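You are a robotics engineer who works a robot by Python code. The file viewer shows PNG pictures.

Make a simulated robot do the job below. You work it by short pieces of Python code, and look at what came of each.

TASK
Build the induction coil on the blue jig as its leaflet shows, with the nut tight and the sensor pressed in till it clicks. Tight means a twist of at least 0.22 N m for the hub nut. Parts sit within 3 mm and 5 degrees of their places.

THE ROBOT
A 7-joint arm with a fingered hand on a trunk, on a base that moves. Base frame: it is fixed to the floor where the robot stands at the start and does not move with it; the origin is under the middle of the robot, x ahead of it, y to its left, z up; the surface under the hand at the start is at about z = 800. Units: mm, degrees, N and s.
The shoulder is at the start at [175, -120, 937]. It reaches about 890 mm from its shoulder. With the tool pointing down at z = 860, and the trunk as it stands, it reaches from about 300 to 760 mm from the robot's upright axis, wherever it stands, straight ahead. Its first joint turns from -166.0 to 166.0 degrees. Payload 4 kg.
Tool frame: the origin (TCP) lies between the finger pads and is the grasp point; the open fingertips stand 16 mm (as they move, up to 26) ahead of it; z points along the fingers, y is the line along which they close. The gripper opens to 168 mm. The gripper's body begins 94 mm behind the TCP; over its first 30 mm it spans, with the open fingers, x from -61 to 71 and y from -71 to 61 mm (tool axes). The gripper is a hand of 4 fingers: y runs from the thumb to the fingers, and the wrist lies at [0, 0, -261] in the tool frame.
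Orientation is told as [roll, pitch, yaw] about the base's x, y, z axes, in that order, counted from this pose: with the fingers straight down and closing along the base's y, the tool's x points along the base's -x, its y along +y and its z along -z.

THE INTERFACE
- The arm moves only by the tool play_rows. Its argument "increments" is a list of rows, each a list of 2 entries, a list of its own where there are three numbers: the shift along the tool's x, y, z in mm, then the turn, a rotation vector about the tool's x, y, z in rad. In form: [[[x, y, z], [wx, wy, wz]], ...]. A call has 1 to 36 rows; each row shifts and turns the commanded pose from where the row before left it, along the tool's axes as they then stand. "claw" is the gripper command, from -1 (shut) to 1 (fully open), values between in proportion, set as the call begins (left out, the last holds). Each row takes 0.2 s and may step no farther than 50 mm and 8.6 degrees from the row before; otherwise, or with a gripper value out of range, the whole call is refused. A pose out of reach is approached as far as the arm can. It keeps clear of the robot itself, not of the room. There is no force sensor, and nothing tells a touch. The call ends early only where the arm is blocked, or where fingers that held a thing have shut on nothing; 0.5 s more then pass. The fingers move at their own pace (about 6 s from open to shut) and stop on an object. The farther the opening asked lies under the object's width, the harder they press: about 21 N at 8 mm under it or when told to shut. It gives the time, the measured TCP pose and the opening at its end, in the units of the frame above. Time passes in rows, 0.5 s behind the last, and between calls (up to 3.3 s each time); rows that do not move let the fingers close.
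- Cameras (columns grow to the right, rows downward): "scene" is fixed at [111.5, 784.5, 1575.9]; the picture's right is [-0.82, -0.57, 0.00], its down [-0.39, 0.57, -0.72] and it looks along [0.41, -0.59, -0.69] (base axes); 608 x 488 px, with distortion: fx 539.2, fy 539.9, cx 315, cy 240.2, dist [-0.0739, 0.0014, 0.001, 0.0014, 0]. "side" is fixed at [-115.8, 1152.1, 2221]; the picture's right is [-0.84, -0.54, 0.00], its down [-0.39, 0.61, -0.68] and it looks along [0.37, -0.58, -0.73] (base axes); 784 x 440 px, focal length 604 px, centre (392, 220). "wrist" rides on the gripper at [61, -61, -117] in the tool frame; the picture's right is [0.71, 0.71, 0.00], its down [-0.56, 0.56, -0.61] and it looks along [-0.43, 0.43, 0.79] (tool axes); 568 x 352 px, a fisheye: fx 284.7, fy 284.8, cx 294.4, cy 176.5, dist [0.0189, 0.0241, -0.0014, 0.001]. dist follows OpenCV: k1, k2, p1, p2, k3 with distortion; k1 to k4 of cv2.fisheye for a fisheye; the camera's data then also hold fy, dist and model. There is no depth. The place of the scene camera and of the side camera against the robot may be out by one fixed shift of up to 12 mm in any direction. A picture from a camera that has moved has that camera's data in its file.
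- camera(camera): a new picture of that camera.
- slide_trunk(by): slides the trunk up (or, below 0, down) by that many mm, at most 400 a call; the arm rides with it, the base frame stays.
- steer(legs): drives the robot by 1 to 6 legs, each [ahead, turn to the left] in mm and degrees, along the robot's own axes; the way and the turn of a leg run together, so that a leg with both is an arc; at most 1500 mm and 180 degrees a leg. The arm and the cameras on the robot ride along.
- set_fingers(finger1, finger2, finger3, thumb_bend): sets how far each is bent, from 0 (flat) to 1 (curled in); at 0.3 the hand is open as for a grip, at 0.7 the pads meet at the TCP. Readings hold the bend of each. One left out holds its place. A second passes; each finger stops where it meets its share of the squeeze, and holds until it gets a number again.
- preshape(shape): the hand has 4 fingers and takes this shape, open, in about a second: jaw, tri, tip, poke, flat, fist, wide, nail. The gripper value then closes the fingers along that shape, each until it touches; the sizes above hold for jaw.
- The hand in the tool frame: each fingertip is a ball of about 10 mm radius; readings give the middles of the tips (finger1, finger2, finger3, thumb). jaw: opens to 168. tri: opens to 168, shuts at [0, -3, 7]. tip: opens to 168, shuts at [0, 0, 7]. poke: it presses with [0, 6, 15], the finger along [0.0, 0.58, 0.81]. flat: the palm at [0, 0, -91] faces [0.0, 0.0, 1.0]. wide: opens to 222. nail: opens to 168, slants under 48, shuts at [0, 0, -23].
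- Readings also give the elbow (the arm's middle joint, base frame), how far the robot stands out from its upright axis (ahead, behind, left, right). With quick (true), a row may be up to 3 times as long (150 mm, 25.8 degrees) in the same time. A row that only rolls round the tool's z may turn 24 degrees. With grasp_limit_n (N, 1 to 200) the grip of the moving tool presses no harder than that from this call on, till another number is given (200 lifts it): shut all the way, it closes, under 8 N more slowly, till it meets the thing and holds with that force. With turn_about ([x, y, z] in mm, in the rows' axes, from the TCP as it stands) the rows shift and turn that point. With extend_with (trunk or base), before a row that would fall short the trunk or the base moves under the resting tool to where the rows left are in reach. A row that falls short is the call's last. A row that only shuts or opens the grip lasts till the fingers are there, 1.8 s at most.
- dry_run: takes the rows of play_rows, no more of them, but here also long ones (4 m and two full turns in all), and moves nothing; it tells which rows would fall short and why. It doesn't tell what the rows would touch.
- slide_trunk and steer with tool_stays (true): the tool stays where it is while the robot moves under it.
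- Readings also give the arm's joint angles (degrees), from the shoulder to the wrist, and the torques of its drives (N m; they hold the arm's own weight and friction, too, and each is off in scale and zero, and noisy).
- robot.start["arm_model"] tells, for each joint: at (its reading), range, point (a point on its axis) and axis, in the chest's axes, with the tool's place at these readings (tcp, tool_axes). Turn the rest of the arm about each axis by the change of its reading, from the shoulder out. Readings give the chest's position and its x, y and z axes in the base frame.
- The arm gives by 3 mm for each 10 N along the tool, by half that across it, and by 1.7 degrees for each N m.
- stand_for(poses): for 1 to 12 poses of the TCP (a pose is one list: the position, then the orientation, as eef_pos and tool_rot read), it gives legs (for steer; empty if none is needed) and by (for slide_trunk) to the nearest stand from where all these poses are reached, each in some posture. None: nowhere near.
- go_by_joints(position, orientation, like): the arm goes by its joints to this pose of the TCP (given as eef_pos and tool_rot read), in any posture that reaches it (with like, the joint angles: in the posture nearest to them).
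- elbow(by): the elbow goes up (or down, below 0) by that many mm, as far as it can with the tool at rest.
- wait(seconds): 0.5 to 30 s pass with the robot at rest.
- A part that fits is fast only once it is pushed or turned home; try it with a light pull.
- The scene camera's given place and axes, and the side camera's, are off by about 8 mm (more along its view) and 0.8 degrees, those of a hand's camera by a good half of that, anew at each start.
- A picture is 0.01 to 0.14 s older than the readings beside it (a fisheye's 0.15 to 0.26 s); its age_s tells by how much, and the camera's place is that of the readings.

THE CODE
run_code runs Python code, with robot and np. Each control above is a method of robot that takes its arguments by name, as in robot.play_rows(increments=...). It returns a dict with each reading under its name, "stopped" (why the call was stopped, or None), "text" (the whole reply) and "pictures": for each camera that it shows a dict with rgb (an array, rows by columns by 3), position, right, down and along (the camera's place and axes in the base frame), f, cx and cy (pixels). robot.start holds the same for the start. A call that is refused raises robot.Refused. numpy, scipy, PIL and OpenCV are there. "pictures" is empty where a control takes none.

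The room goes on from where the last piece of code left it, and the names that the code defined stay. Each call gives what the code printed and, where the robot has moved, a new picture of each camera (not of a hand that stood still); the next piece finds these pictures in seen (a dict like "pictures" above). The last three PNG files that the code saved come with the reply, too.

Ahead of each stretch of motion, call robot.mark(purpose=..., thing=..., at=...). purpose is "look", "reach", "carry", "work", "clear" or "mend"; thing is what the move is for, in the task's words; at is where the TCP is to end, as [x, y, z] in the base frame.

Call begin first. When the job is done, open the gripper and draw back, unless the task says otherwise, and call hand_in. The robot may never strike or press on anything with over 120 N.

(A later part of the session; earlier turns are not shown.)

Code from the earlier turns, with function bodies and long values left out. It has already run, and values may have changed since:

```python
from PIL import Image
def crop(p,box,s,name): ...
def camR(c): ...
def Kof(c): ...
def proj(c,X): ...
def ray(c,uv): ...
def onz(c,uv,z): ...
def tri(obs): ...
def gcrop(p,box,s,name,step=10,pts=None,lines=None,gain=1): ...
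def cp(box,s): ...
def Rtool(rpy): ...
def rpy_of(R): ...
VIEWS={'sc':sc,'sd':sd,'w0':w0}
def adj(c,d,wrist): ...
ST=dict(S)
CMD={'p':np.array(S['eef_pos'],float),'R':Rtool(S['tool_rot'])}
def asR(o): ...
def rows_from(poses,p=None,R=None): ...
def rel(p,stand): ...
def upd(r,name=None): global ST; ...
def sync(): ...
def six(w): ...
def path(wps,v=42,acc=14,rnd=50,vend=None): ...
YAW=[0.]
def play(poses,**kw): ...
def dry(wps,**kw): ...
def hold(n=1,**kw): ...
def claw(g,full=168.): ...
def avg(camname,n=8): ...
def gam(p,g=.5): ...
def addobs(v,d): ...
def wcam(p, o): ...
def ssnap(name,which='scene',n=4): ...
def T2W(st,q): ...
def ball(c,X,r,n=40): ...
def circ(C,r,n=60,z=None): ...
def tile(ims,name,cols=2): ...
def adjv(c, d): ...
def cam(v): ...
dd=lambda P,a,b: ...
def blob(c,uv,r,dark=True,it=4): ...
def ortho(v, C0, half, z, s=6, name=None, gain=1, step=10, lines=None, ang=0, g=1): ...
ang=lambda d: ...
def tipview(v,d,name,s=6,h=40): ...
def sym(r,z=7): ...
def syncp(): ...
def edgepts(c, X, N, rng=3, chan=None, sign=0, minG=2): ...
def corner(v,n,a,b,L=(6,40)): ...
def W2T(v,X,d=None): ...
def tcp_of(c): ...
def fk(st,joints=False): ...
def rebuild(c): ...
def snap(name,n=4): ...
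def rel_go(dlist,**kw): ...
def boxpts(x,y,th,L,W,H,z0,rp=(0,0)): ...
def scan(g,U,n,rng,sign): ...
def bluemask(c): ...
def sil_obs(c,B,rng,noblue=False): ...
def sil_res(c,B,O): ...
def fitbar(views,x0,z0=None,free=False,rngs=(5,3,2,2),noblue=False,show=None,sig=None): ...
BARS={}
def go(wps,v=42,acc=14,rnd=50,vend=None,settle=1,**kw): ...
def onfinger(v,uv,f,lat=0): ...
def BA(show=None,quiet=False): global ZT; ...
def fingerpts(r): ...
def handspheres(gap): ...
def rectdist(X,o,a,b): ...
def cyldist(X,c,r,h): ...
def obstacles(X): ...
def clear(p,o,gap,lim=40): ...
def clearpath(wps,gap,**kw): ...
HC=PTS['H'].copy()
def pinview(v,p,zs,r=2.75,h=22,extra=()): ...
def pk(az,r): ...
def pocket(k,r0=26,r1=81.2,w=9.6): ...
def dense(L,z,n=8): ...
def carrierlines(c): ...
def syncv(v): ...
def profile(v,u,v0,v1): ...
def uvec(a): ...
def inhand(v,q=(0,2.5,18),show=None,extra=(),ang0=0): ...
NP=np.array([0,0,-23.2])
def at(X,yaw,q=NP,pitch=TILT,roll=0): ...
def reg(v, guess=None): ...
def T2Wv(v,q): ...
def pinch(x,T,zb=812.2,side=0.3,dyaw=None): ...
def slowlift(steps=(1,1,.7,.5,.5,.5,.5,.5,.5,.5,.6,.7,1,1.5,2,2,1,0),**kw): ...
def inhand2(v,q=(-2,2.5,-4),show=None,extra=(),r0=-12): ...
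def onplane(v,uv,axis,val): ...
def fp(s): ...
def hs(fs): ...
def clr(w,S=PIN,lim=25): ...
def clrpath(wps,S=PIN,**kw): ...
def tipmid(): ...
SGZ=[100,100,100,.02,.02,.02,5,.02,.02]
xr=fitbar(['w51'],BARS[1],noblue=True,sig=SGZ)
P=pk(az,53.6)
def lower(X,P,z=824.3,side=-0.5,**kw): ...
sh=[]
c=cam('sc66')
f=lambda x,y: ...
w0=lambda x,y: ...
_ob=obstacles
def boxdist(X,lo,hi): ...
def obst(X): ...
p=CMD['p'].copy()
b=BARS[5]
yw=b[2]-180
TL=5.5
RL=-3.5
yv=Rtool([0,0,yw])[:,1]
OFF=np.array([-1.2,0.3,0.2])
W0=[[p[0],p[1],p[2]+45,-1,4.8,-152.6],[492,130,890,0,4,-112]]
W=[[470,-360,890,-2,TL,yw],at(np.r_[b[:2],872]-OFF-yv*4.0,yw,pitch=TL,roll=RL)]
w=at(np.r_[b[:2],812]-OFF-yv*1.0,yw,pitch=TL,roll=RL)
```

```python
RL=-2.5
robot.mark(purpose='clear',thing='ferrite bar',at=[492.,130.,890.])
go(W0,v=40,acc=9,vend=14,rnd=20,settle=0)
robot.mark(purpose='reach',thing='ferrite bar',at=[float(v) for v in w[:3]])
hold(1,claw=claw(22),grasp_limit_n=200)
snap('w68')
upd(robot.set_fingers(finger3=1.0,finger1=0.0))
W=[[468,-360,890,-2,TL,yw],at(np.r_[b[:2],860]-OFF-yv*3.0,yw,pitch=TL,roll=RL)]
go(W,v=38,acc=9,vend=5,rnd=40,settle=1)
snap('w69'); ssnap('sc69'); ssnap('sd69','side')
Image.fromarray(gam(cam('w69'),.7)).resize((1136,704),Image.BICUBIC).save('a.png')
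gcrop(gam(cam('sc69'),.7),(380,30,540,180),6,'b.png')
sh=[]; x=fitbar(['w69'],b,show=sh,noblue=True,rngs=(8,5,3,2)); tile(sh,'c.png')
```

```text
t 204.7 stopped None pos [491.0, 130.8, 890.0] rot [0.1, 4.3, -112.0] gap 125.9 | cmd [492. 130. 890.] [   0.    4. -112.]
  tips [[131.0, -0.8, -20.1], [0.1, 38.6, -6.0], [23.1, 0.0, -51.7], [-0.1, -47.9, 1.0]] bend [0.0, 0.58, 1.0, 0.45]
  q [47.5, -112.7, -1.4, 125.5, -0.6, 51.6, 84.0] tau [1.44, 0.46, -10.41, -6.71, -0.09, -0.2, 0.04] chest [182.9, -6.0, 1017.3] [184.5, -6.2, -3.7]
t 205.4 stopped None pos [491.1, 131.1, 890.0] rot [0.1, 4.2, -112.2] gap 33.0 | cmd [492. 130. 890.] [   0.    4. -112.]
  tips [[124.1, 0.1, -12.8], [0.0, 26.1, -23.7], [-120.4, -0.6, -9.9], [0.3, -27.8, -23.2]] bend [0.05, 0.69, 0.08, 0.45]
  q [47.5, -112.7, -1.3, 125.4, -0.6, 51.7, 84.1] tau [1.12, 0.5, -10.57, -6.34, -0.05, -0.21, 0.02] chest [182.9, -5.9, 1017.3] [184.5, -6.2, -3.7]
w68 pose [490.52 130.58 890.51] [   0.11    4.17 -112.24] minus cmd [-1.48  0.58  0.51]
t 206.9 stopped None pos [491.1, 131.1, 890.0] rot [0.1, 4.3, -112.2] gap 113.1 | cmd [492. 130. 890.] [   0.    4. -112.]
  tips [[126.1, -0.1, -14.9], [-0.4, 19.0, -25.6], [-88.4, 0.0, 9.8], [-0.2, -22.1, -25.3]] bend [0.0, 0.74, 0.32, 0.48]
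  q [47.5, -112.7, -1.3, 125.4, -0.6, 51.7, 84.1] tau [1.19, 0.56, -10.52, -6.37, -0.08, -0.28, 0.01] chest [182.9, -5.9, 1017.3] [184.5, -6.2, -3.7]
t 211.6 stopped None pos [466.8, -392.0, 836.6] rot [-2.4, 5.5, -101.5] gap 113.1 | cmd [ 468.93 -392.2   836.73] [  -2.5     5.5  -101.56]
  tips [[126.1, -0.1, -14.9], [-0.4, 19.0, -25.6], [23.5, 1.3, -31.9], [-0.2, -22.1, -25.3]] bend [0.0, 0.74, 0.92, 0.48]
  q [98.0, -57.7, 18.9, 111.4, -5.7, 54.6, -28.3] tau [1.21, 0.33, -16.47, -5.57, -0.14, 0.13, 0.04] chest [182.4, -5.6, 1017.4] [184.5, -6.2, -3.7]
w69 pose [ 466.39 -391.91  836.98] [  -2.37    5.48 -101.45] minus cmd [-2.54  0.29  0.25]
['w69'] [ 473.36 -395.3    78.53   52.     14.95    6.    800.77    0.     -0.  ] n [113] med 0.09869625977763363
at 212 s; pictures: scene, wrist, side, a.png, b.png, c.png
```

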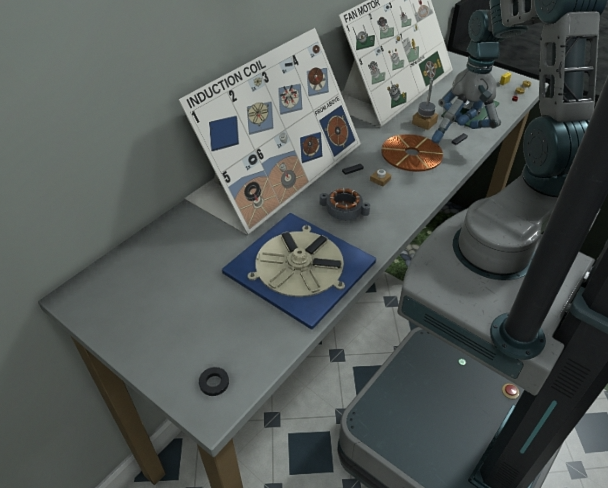

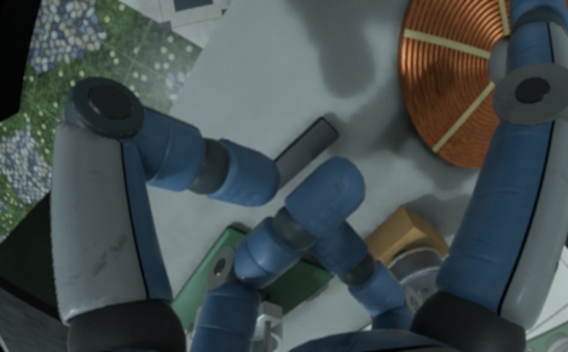

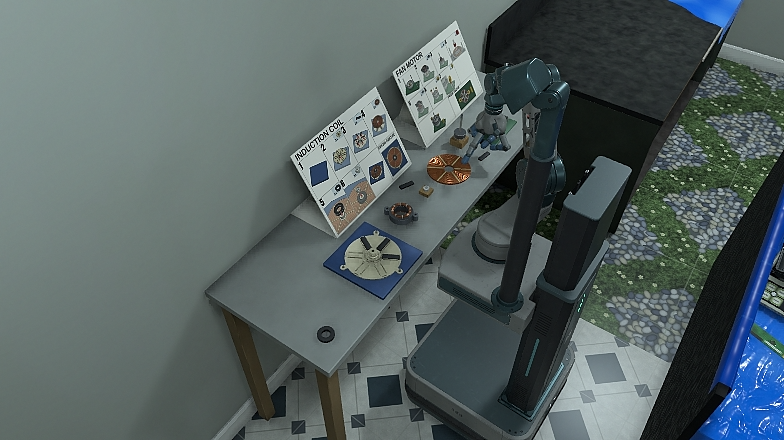

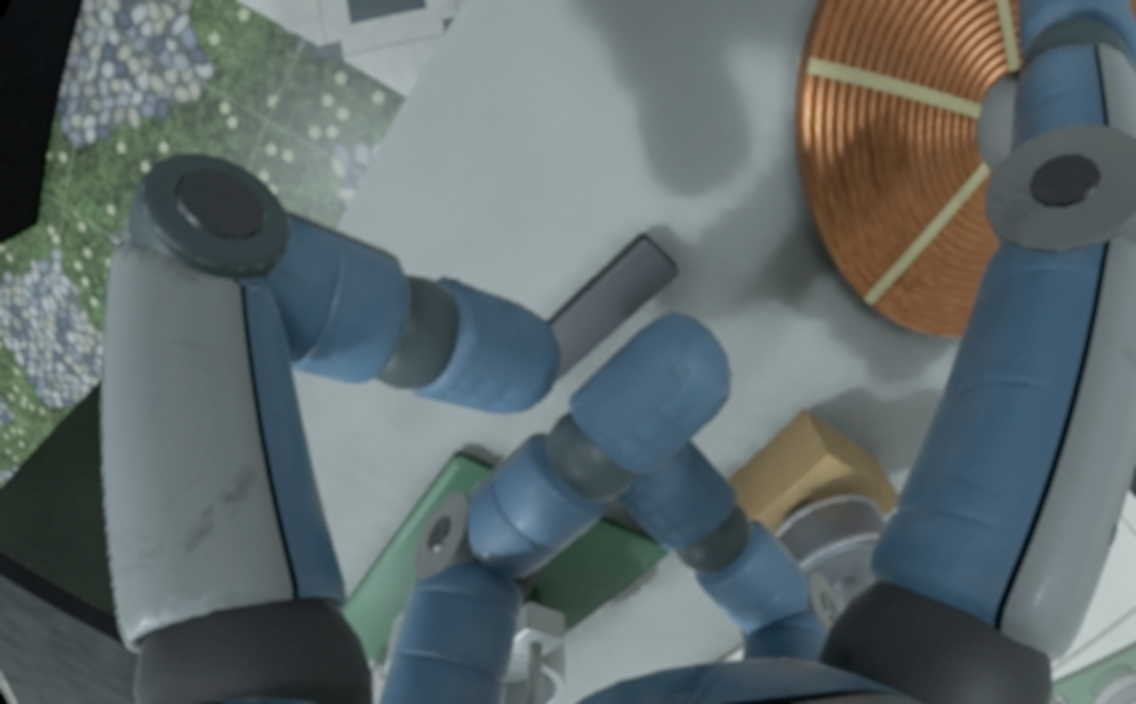

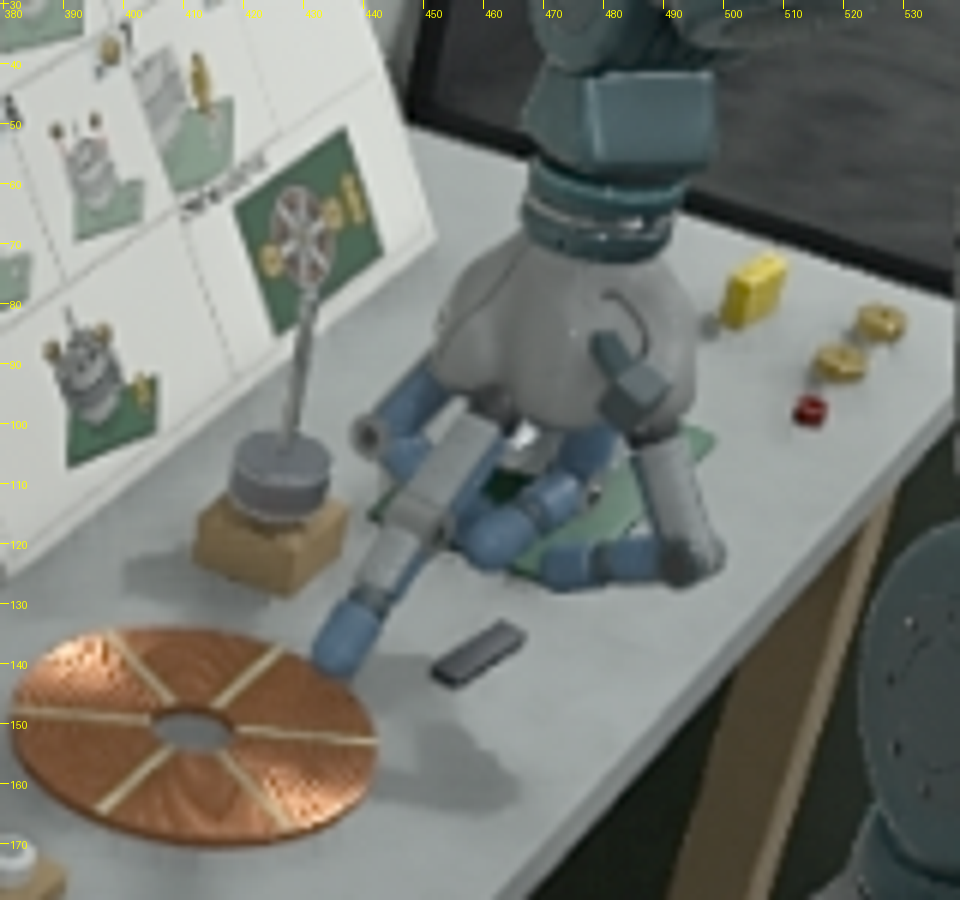

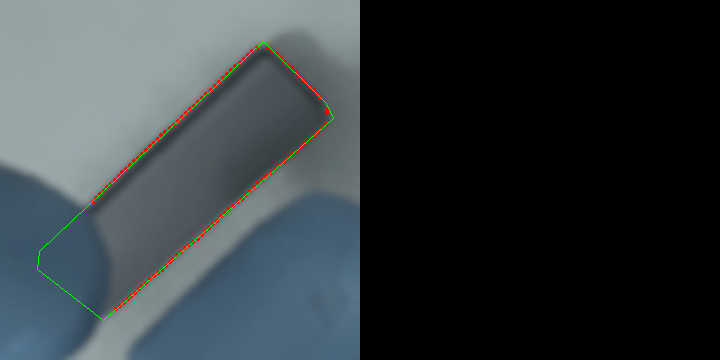

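```python
c=cam('w69'); h=lambda x,y:(x/2-.5,y/2-.5)
B0=onz(c,h(808,411),800.5)[0]; print('block bottom',B0)
for z in (815,820,825): print(z,onz(c,h(830,452),z)[0])
print(tri([(c,h(830,452)),(cam('sc66'),(340+622/7-.5,40+570/7-.5))]))
L=[proj(c,circ([584,-416,z],19)) for z in (828,850)]
gcrop(gam(c,.7),(350,190,470,310),7,'a.png',lines=L)
c2=cam('sc69'); gcrop(gam(c2,.7),(400,85,450,135),14,'b.png',lines=[proj(c2,circ([584,-416,z],19)) for z in (828,850)])
for rl in (-2.5,-1):
  w=at(np.r_[x[:2],812.6]-yv*1.6,yw,tipmid(),pitch=TL,roll=rl); print(clr(w), np.array(w[:3])+Rtool(w[3:])@np.array(ST['fingertips'][0]), np.array(w[:3])+Rtool(w[3:])@[0,75,-51])
```

```text
block bottom [ 562.56 -389.82  800.5 ]
815 [ 571.21 -393.4   815.  ]
820 [ 565.84 -391.28  820.  ]
825 [ 560.46 -389.15  825.  ]
(array([ 561.35, -389.51,  825.04]), [array([0.5, 0.9]), array([0.1, 0.2])])
{'rotor': (2.2, 1, -51)} [ 498.13 -271.21  814.13] [ 547.38 -412.62  834.68]
{'rotor': (4.0, 1, -51)} [ 498.4  -271.27  814.16] [ 546.75 -412.69  836.7 ]
at 212 s; pictures: a.png, b.png
```

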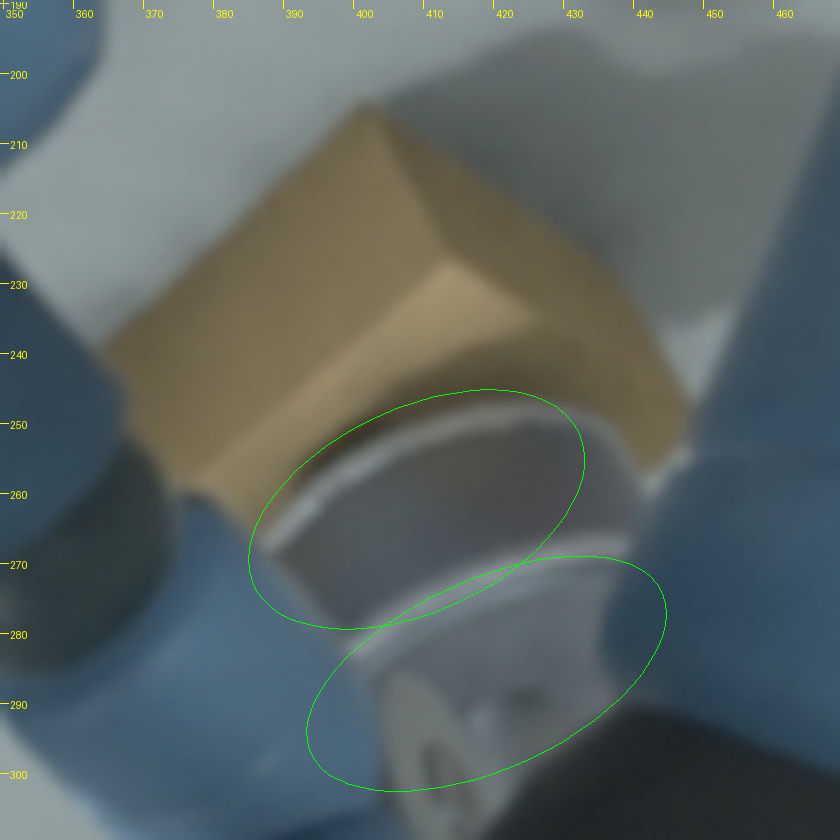

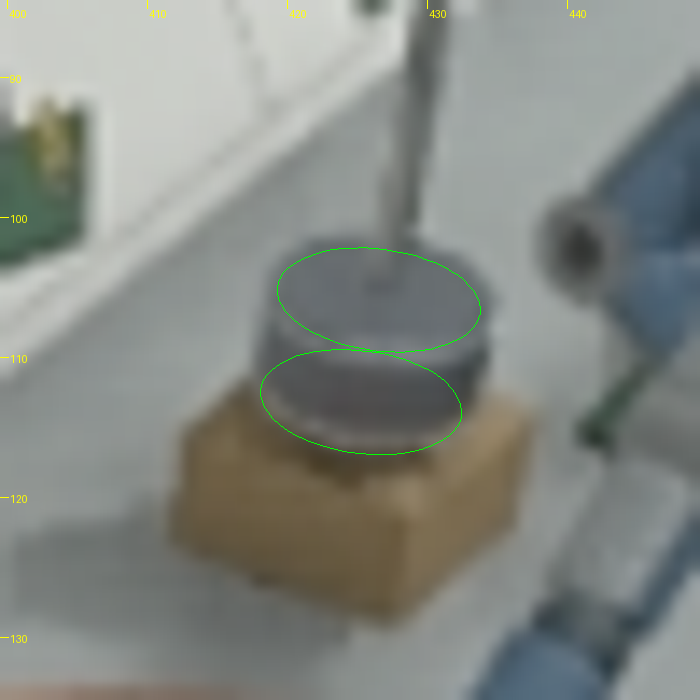

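```python
TL=8.0; RL=-2.0; OFF=np.array([-2.2,0.2,0.0])
w=at(np.r_[x[:2],821]-OFF-yv*2.6,yw,tipmid(),pitch=TL,roll=RL); print(clrpath([w]))
go([w],v=10,acc=4,vend=3)
snap('w70'); st=VIEWS['w70']['st']; T=T2W(st,st['fingertips']); print(T,(T[1]+T[3])/2)
sh=[]; x=fitbar(['w70'],x,show=sh,noblue=True,sig=SGZ); tile(sh,'a.png')
ssnap('sc70'); gcrop(gam(cam('sc70'),.7),(390,70,510,180),8,'b.png')
```

```text
{'rotor': (2.6, 1, -51, [474.0, -392.0, 796.0])}
t 213.3 stopped None pos [473.6, -392.0, 797.2] rot [-1.9, 8.0, -101.5] gap 113.1 | cmd [ 474.37 -391.64  795.76] [  -2.      8.   -101.56]
  tips [[126.1, -0.1, -14.9], [-0.4, 19.0, -25.6], [23.3, 0.0, -52.1], [-0.2, -22.1, -25.3]] bend [0.0, 0.74, 1.0, 0.48]
  q [97.3, -55.4, 25.5, 111.3, -8.3, 48.9, -28.4] tau [1.29, 0.08, -16.7, -4.67, -0.22, 0.09, 0.0] chest [182.4, -5.7, 1017.4] [184.5, -6.2, -3.7]
w70 pose [ 473.08 -391.54  796.43] [  -1.84    7.92 -101.46] minus cmd [-1.29  0.1   0.67]
[[ 497.85 -271.22  828.56]
 [ 491.73 -399.24  821.12]
 [ 477.88 -376.28  851.22]
 [ 451.48 -391.02  822.15]] [ 471.6  -395.13  821.64]
['w70'] [ 473.78 -395.95   78.35   52.     15.05    6.    799.68    0.     -0.  ] n [132] med 0.10859406382849235
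at 213 s; pictures: scene, wrist, side, a.png, b.png
```

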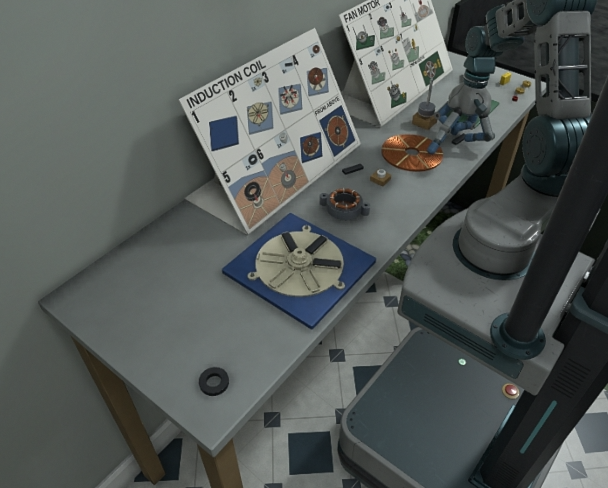

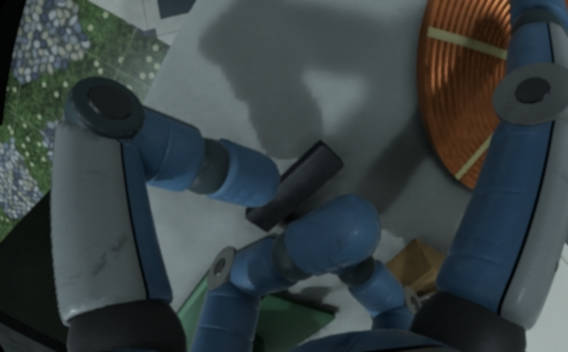

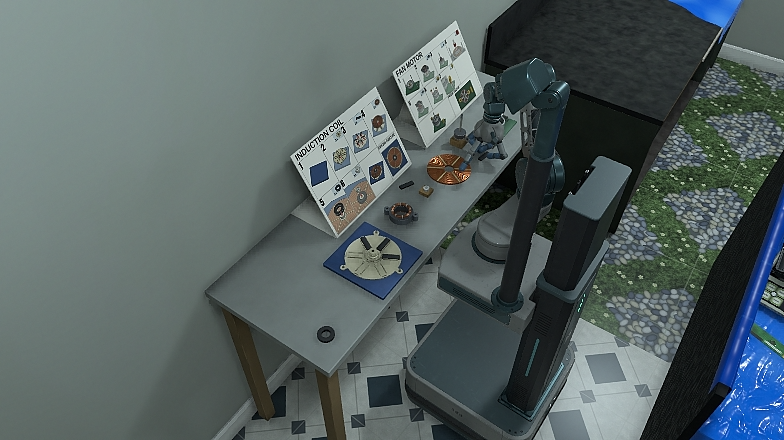

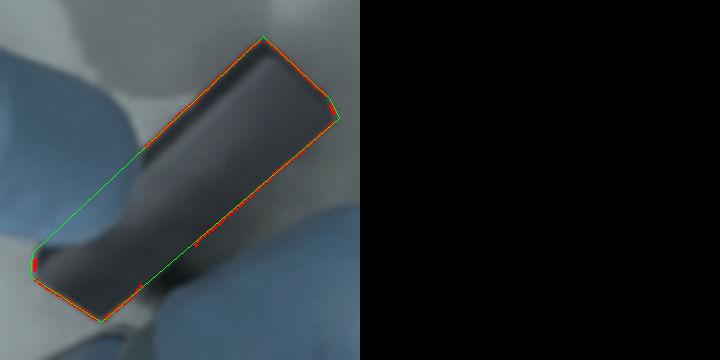

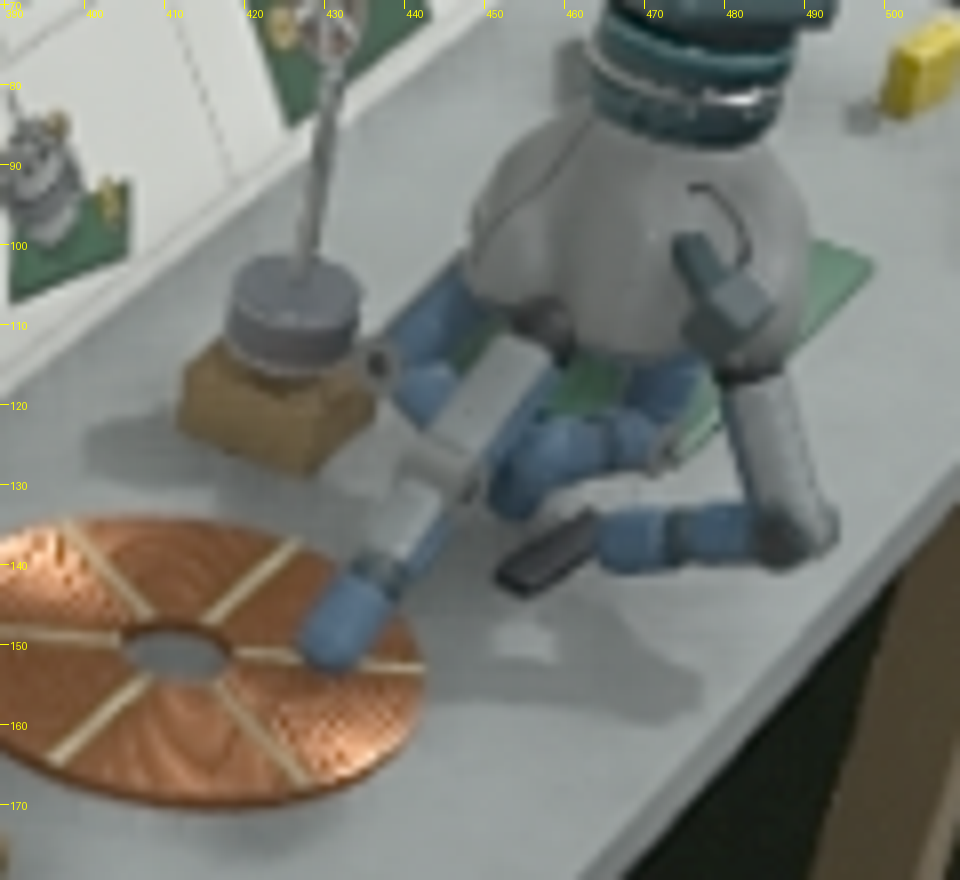

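```python
dz=float(np.clip(x[6]-xr[6],-1.2,1.2))
pinch(x,T,zb=813.0+dz,side=-2.1,dyaw=0)
snap('w71')
az=27.6; P=pk(az,53.6); robot.mark(purpose='carry',thing='ferrite bar',at=[float(P[0]),float(P[1]),815.])
slowlift(); snap('w72')
sh=[gcrop(gam(cam('w71'),.5),(230,130,355,255),4,None)]; xb,qc=inhand2('w72',q=(-2,2,-9),show=sh,r0=-5); tile(sh,'a.png')
```

```text
shift [ 0.12 -0.41 -9.27]
dyaw 0
t 214.4 stopped None pos [473.5, -390.5, 785.7] rot [-1.9, 8.0, -101.5] gap 113.1 | cmd [ 474.49 -392.05  786.49] [  -2.      8.   -101.56]
  tips [[126.1, -0.1, -14.9], [-0.4, 19.0, -25.6], [23.3, 0.0, -52.1], [-0.2, -22.1, -25.3]] bend [0.0, 0.74, 1.0, 0.48]
  q [97.1, -55.3, 26.9, 111.6, -8.1, 47.4, -28.7] tau [1.07, -0.02, -17.93, -4.74, -0.2, 0.11, 0.07] chest [182.5, -5.7, 1017.4] [184.5, -6.2, -3.7]
t 215.7 stopped None pos [473.0, -390.4, 789.1] rot [-1.9, 7.8, -101.6] gap 112.0 | cmd [ 474.49 -392.05  786.49] [  -2.      8.   -101.56]
  tips [[126.1, -0.1, -14.9], [0.1, 15.3, -21.6], [23.3, 0.0, -52.1], [-0.2, -12.7, -20.7]] bend [0.0, 0.75, 1.0, 0.56]
  q [97.2, -55.3, 26.4, 111.6, -8.0, 47.7, -28.6] tau [0.7, -0.4, -14.48, -4.51, -0.42, -0.92, 0.0] chest [181.9, -5.2, 1017.5] [184.5, -6.2, -3.7]
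t 216.2 stopped None pos [472.1, -391.2, 790.5] rot [-1.8, 7.8, -101.6] gap 111.6 | cmd [ 474.49 -392.05  786.49] [  -2.      8.   -101.56]
  tips [[126.1, -0.1, -14.9], [-0.6, 15.1, -20.9], [23.3, 0.0, -52.1], [1.1, -12.2, -19.8]] bend [0.0, 0.74, 1.0, 0.56]
  q [97.2, -55.3, 26.3, 111.6, -8.0, 47.7, -28.6] tau [0.55, -0.34, -13.94, -4.42, -0.43, -1.0, -0.02] chest [181.9, -5.2, 1017.5] [184.5, -6.2, -3.7]
w71 pose [ 472.85 -390.92  790.58] [  -1.76    7.75 -101.58] minus cmd [-1.64  1.13  4.09]
t 219.9 stopped None pos [474.6, -392.6, 802.9] rot [-1.9, 7.8, -101.4] gap 111.5 | cmd [ 474.49 -392.05  801.49] [  -2.      8.   -101.56]
  tips [[126.1, -0.1, -14.9], [-0.3, 12.8, -20.9], [23.3, 0.0, -52.1], [-0.7, -12.7, -20.1]] bend [0.0, 0.75, 1.0, 0.57]
  q [96.8, -54.8, 24.6, 111.1, -8.5, 50.0, -28.3] tau [1.23, 0.2, -17.36, -5.06, -0.28, 0.27, 0.02] chest [182.4, -5.6, 1017.4] [184.5, -6.2, -3.7]
w72 pose [ 474.3  -392.08  803.38] [  -1.82    7.83 -101.44] minus cmd [-0.2  -0.03  1.89]
[ 472.99 -392.85 -103.14   52.     15.05    6.    816.02  -24.82   -6.16] centre in tool [  1.12  -1.63 -15.59] dyaw -1.7003105397268428 [84] 0.3041630103045327
at 220 s; pictures: scene, wrist, side, a.png
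```

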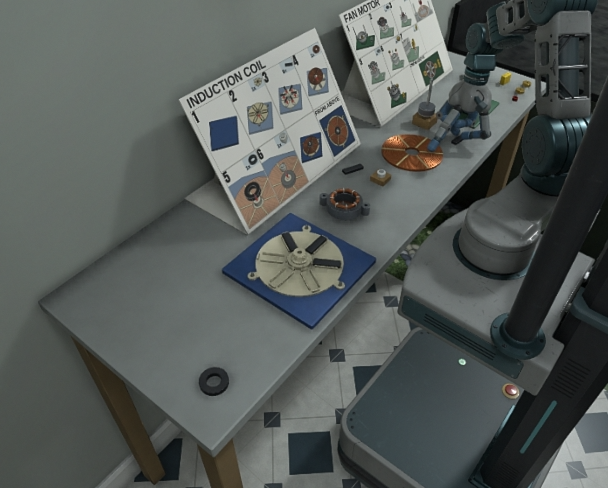

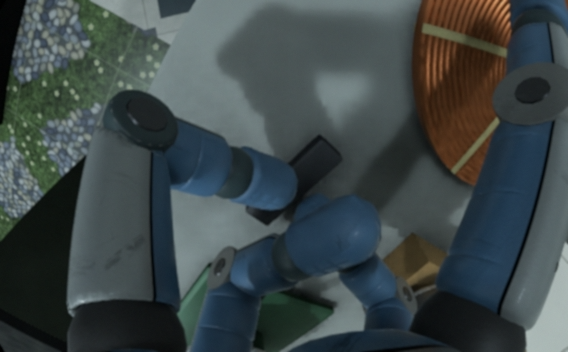

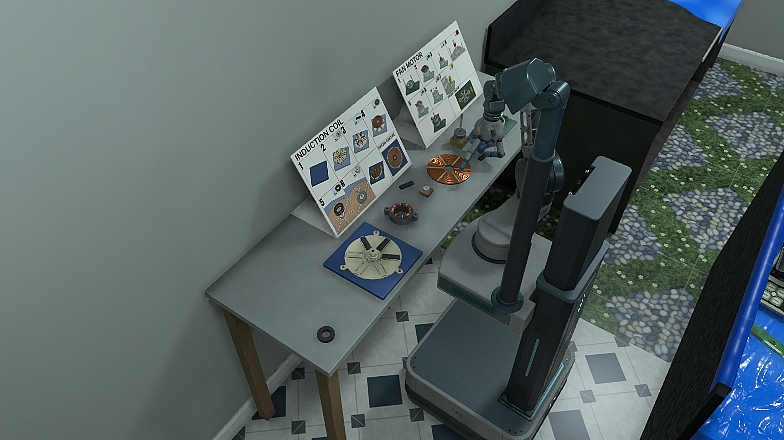

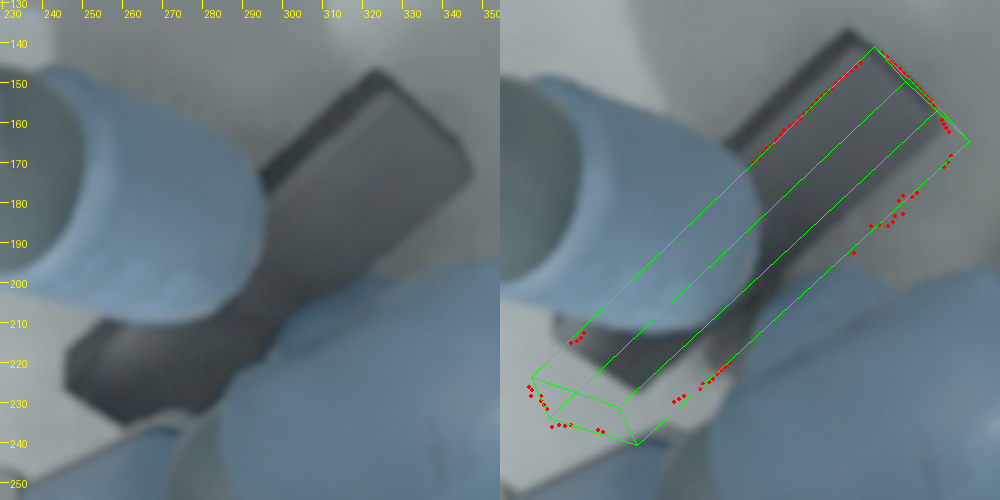

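```python
sh=[]; x=fitbar(['w72'],x,show=sh,noblue=True,rngs=(4,3,2,2)); b=BARS[5]=x.copy()
p=CMD['p'].copy()
robot.mark(purpose='mend',thing='ferrite bar',at=[472.,-365.,846.])
W=[[p[0]-3,p[1]+3,p[2]+15,RL,TL,yw],[472,-365,846,RL,TL,yw]]
print(clrpath(W),clr(W[-1],hs(['out','nail','out','nail'])),clr(W[-1],hs(['out','nail',94,'nail'])))
go(W,v=18,acc=7,rnd=10,settle=0)
hold(1,claw=claw(21),grasp_limit_n=200)
upd(robot.set_fingers(finger3=1.0,finger1=0.0))
upd(robot.wait(seconds=2.8))
OFF=np.array([-1.2,0.1,0.6])
w=at(np.r_[x[:2],821]-OFF-yv*2.0,yw,tipmid(),pitch=TL,roll=RL); print(clrpath([w]))
robot.mark(purpose='mend',thing='ferrite bar',at=[float(v) for v in w[:3]])
go([[w[0]-2,w[1]+1,w[2]+22,*w[3:]],w],v=10,acc=4,vend=3,rnd=15)
snap('w73'); st=VIEWS['w73']['st']; T=T2W(st,st['fingertips']); print(T,(T[1]+T[3])/2)
x=fitbar(['w73'],x,show=sh,noblue=True,sig=SGZ); tile(sh,'a.png')
```

```text
['w72'] [ 475.36 -396.45   78.26   52.88   15.32    6.04  800.77    0.      0.  ] n [122] med 0.1965330295534322
{'rotor': (4.7, 1, -51, [473.0, -390.0, 810.0])} {'fan': (22.5, 2, -14)} {}
t 221.4 stopped None pos [470.7, -365.2, 846.0] rot [-1.8, 7.8, -101.4] gap 111.5 | cmd [ 472. -365.  846.] [  -2.      8.   -101.56]
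  tips [[126.1, -0.1, -14.9], [-0.3, 12.8, -20.9], [23.3, 0.0, -52.1], [-0.7, -12.7, -20.1]] bend [0.0, 0.75, 1.0, 0.57]
  q [96.5, -56.8, 15.3, 114.8, -10.0, 55.3, -24.3] tau [1.36, 0.56, -14.47, -5.69, -0.31, 0.24, 0.03] chest [182.4, -5.6, 1017.4] [184.5, -6.2, -3.7]
t 222.4 stopped None pos [470.5, -365.3, 845.8] rot [-1.9, 7.8, -101.4] gap 21.3 | cmd [ 472. -365.  846.] [  -2.      8.   -101.56]
  tips [[123.8, -0.2, -12.9], [0.1, 20.5, -22.0], [-121.8, 0.1, -10.6], [-0.8, -20.4, -23.7]] bend [0.05, 0.73, 0.06, 0.5]
  q [96.5, -56.7, 15.4, 114.7, -10.0, 55.4, -24.3] tau [1.35, 0.29, -15.15, -5.55, -0.25, 0.13, 0.01] chest [182.4, -5.6, 1017.4] [184.5, -6.2, -3.7]
t 223.7 stopped None pos [470.5, -365.3, 845.7] rot [-1.9, 7.8, -101.4] gap 112.9 | cmd [ 472. -365.  846.] [  -2.      8.   -101.56]
  tips [[125.3, -0.2, -14.8], [0.1, 20.5, -22.0], [-89.5, 0.0, 9.4], [-0.8, -20.4, -23.7]] bend [0.0, 0.73, 0.32, 0.5]
  q [96.5, -56.7, 15.4, 114.7, -10.0, 55.4, -24.3] tau [1.31, 0.3, -15.18, -5.46, -0.25, 0.18, 0.02] chest [182.4, -5.6, 1017.4] [184.5, -6.2, -3.7]
t 226.5 stopped None pos [470.5, -365.3, 845.7] rot [-1.9, 7.8, -101.4] gap 112.9 | cmd [ 472. -365.  846.] [  -2.      8.   -101.56]
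  tips [[125.3, -0.2, -14.8], [0.1, 20.5, -22.0], [13.1, -0.3, -9.9], [-0.8, -20.4, -23.7]] bend [0.0, 0.73, 0.81, 0.5]
  q [96.5, -56.7, 15.4, 114.7, -10.0, 55.4, -24.3] tau [1.31, 0.34, -15.0, -5.85, -0.25, 0.15, 0.01] chest [182.4, -5.6, 1017.4] [184.5, -6.2, -3.7]
{'rotor': (2.4, 1, -51, [474.0, -393.0, 798.0]), 'fan': (24.2, 4, -112, [474.0, -393.0, 798.0])}
t 229.0 stopped None pos [473.9, -392.0, 798.0] rot [-1.9, 7.8, -101.4] gap 112.9 | cmd [ 474.4  -392.86  797.79] [  -2.      8.   -101.56]
  tips [[125.3, -0.2, -14.8], [0.1, 20.5, -22.0], [23.8, 0.1, -43.3], [-0.8, -20.4, -23.7]] bend [0.0, 0.73, 0.96, 0.5]
  q [98.0, -56.2, 25.6, 110.4, -8.5, 49.7, -28.1] tau [1.51, 0.09, -17.78, -4.96, -0.28, 0.22, 0.01] chest [182.4, -5.7, 1017.0] [184.5, -6.2, -3.7]
w73 pose [ 474.   -391.84  798.28] [  -1.9     7.88 -101.46] minus cmd [-0.4   1.02  0.49]
[[ 498.54 -272.25  830.12]
 [ 494.23 -398.83  819.4 ]
 [ 479.01 -374.86  844.4 ]
 [ 453.97 -392.    822.3 ]] [ 474.1  -395.41  820.85]
['w73'] [ 474.64 -394.44   78.34   52.     15.04    6.    800.09    0.      0.  ] n [85] med 0.10465116249793055
at 229 s; pictures: scene, wrist, side, a.png
```

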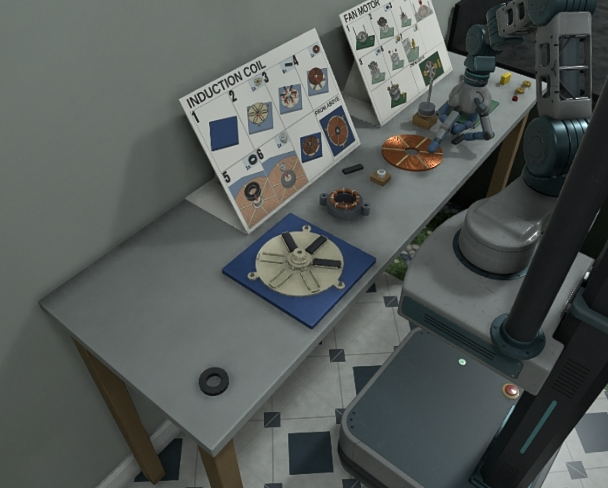

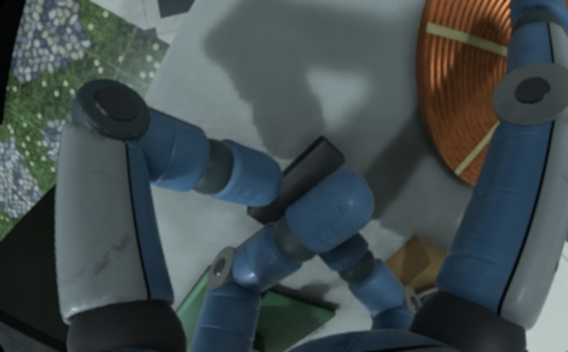

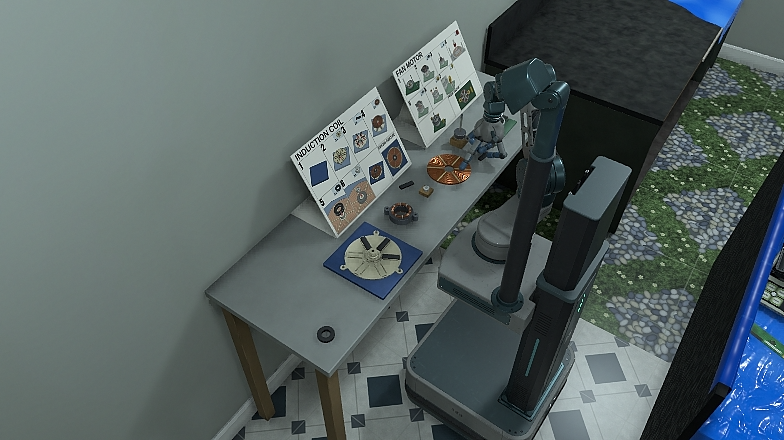

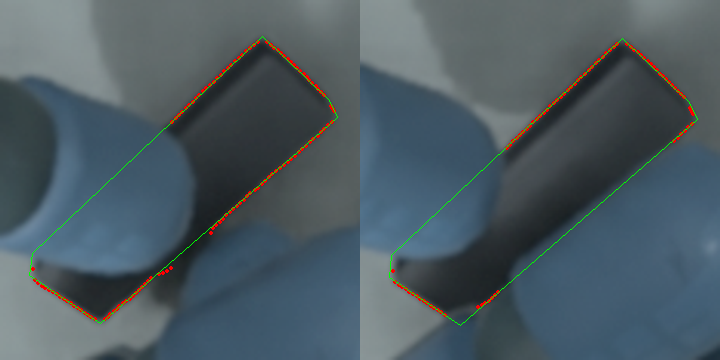

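```python
def reclose(): return upd(robot.set_fingers(finger2=1.0,thumb_bend=1.0))
def pinch(x,T,zb=813.5,side=-1.8,dyaw=0,lim=8):
    m=(T[1]+T[3])/2; o=list(rpy_of(CMD['R'])); o[2]=YAW[0]
    yv=CMD['R'][:,1]*[1,1,0]
    d=np.r_[x[:2],zb]+yv*side-m; print('shift',d)
    X=CMD['p']+CMD['R']@NP; y2=o[2]+dyaw
    go([at(X+d*[1,1,.4],y2,pitch=o[1],roll=o[0]),at(X+d,y2,pitch=o[1],roll=o[0])],v=4,acc=2,rnd=3,settle=0,grasp_limit_n=lim)
    reclose()
pinch(x,T,zb=813.6); snap('w74')
slowlift((1,1,1)); reclose(); snap('w75')
slowlift((.7,.7,.7)); reclose(); snap('w76')
tile([gcrop(gam(cam(k),.5),(230,130,355,255),4,None) for k in ('w74','w75','w76')],'a.png',3)
```

```text
shift [-1.23  1.32 -7.25]
t 230.2 stopped None pos [473.4, -390.1, 791.1] rot [-1.9, 7.8, -101.4] gap 112.9 | cmd [ 473.18 -391.54  790.54] [  -2.      8.   -101.56]
  tips [[125.3, -0.2, -14.8], [0.1, 20.5, -22.0], [24.1, -0.8, -50.3], [-0.8, -20.4, -23.7]] bend [0.0, 0.73, 0.99, 0.5]
  q [98.1, -56.4, 26.2, 111.2, -8.3, 48.3, -28.3] tau [1.32, 0.73, -17.13, -5.24, -0.23, 0.08, -0.05] chest [182.4, -5.6, 1017.0] [184.5, -6.2, -3.7]
t 231.5 stopped None pos [472.1, -389.8, 792.9] rot [-1.9, 7.8, -101.5] gap 111.6 | cmd [ 473.18 -391.54  790.54] [  -2.      8.   -101.56]
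  tips [[125.3, -0.2, -14.8], [-0.3, 15.9, -20.0], [24.1, -0.3, -52.2], [0.1, -12.0, -17.2]] bend [0.0, 0.74, 1.0, 0.58]
  q [98.2, -56.4, 26.0, 111.2, -8.2, 48.5, -28.3] tau [0.89, -0.22, -15.73, -4.53, -0.32, -0.43, 0.0] chest [182.1, -5.4, 1017.1] [184.5, -6.2, -3.7]
w74 pose [ 471.66 -389.76  793.56] [  -1.85    7.8  -101.51] minus cmd [-1.52  1.78  3.02]
t 232.3 stopped None pos [471.0, -390.9, 794.9] rot [-1.9, 7.8, -101.5] gap 111.5 | cmd [ 473.18 -391.54  793.54] [  -2.      8.   -101.56]
  tips [[125.3, -0.2, -14.8], [0.0, 16.2, -17.7], [24.1, -0.3, -52.2], [0.1, -10.6, -15.9]] bend [0.0, 0.73, 1.0, 0.59]
  q [98.1, -56.3, 25.7, 111.1, -8.3, 48.9, -28.3] tau [0.45, 0.33, -15.42, -5.19, -0.38, -0.39, 0.03] chest [182.2, -5.5, 1016.9] [184.5, -6.2, -3.7]
t 233.2 stopped None pos [471.9, -392.0, 797.0] rot [-1.9, 7.8, -101.5] gap 111.4 | cmd [ 473.18 -391.54  793.54] [  -2.      8.   -101.56]
  tips [[125.3, -0.2, -14.8], [-0.2, 16.9, -16.9], [24.1, -0.3, -52.2], [0.1, -9.5, -13.8]] bend [0.0, 0.73, 1.0, 0.6]
  q [98.1, -56.3, 25.6, 111.0, -8.3, 49.1, -28.3] tau [0.35, 0.1, -13.93, -5.01, -0.32, -1.03, -0.02] chest [182.0, -5.2, 1017.0] [184.5, -6.2, -3.7]
w75 pose [ 471.38 -391.28  797.46] [  -1.86    7.83 -101.48] minus cmd [-1.8   0.26  3.92]
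t 234.0 stopped None pos [471.9, -392.0, 797.4] rot [-1.9, 7.8, -101.5] gap 111.4 | cmd [ 473.18 -391.54  795.64] [  -2.      8.   -101.56]
  tips [[125.3, -0.2, -14.8], [-0.2, 16.9, -16.9], [24.1, -0.3, -52.2], [0.1, -9.5, -13.8]] bend [0.0, 0.73, 1.0, 0.6]
  q [98.1, -56.3, 25.5, 111.1, -8.3, 49.2, -28.3] tau [0.26, 0.33, -14.99, -4.87, -0.41, -0.63, -0.02] chest [182.1, -5.4, 1017.0] [184.5, -6.2, -3.7]
t 235.1 stopped None pos [472.0, -391.1, 799.5] rot [-1.9, 7.7, -101.5] gap 111.5 | cmd [ 473.18 -391.54  795.64] [  -2.      8.   -101.56]
  tips [[125.3, -0.2, -14.8], [0.1, 17.5, -15.2], [24.1, -0.3, -52.2], [0.3, -11.3, -12.8]] bend [0.0, 0.72, 1.0, 0.6]
  q [98.1, -56.2, 25.4, 110.9, -8.3, 49.4, -28.2] tau [0.81, -0.06, -13.25, -3.54, -0.35, -0.31, 0.0] chest [182.1, -5.3, 1017.0] [184.5, -6.2, -3.7]
w76 pose [ 472.18 -390.86  799.22] [  -1.87    7.74 -101.54] minus cmd [-1.    0.68  3.58]
at 235 s; pictures: scene, wrist, side, a.png
```

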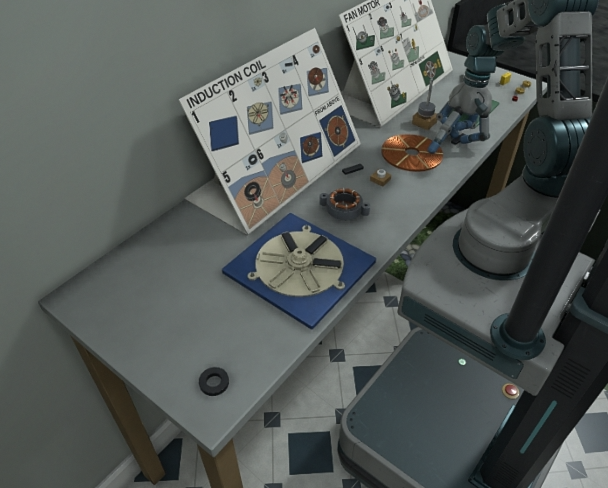

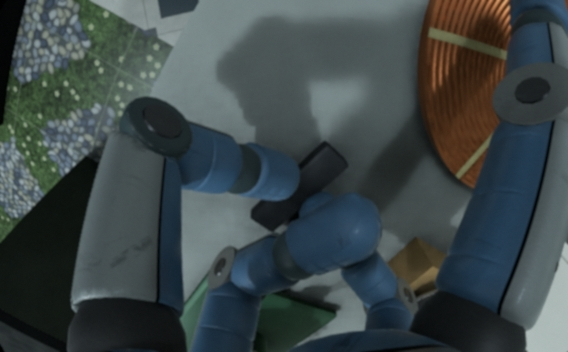

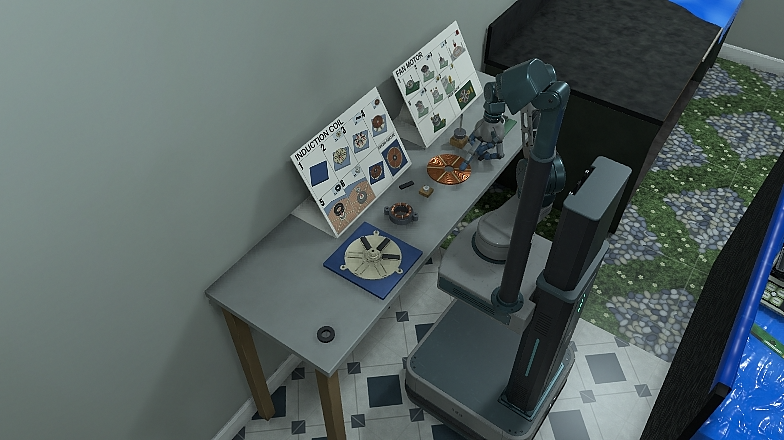

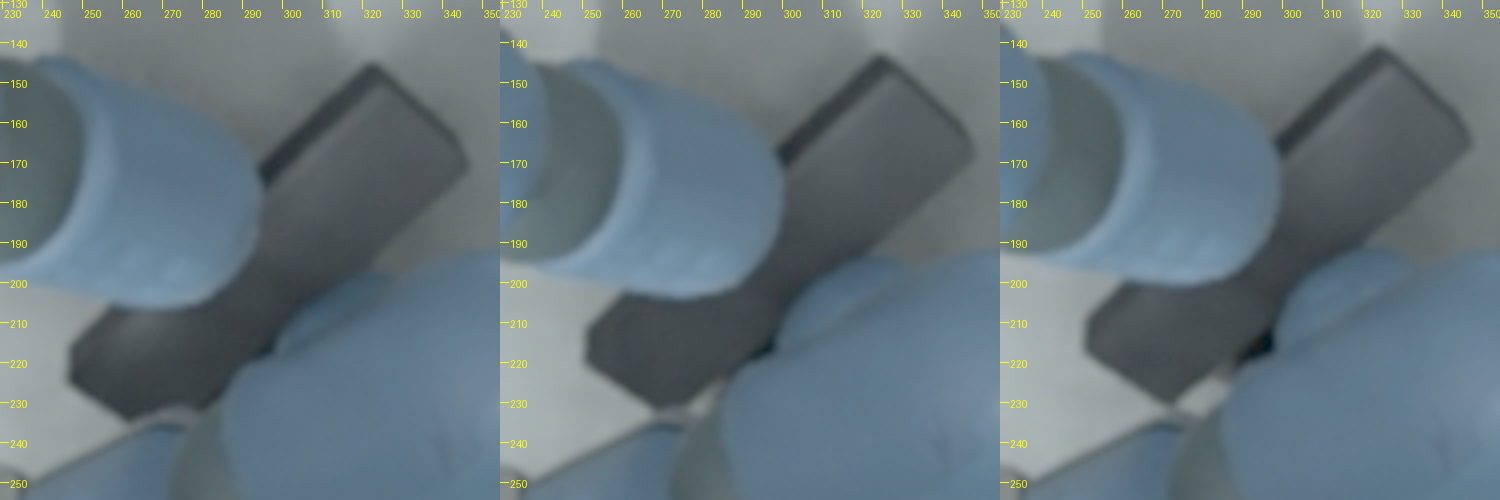

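```python
robot.mark(purpose='carry',thing='ferrite bar',at=[float(P[0]),float(P[1]),820.])
slowlift((1,1,1,.7,.7,.7,.7,1,1.5,2,2,1,0)); snap('w77')
sh=[gcrop(gam(cam('w77'),.5),(230,130,355,255),4,None)]; xb,qc=inhand2('w77',q=(-2,2.5,-4),show=sh,r0=-2); tile(sh,'a.png')
```

```text
t 237.8 stopped None pos [473.5, -391.0, 808.8] rot [-1.9, 7.9, -101.4] gap 111.5 | cmd [ 473.18 -391.54  808.94] [  -2.      8.   -101.56]
  tips [[125.3, -0.2, -14.8], [0.2, 14.1, -13.4], [24.1, -0.3, -52.2], [0.0, -10.2, -10.8]] bend [0.0, 0.73, 1.0, 0.61]
  q [97.7, -55.8, 24.0, 110.6, -8.8, 51.2, -27.8] tau [1.18, 0.5, -17.56, -5.56, -0.29, 0.28, -0.02] chest [182.4, -5.7, 1017.0] [184.5, -6.2, -3.7]
w77 pose [ 473.9  -390.82  809.57] [  -1.89    7.94 -101.44] minus cmd [0.72 0.73 0.63]
[ 476.64 -393.66 -103.18   52.     15.06    6.    810.32   -7.81   -2.81] centre in tool [-1.7   3.12 -4.13] dyaw -1.7432250813405545 [76] 0.20557811013616317
at 238 s; pictures: scene, wrist, side, a.png
```

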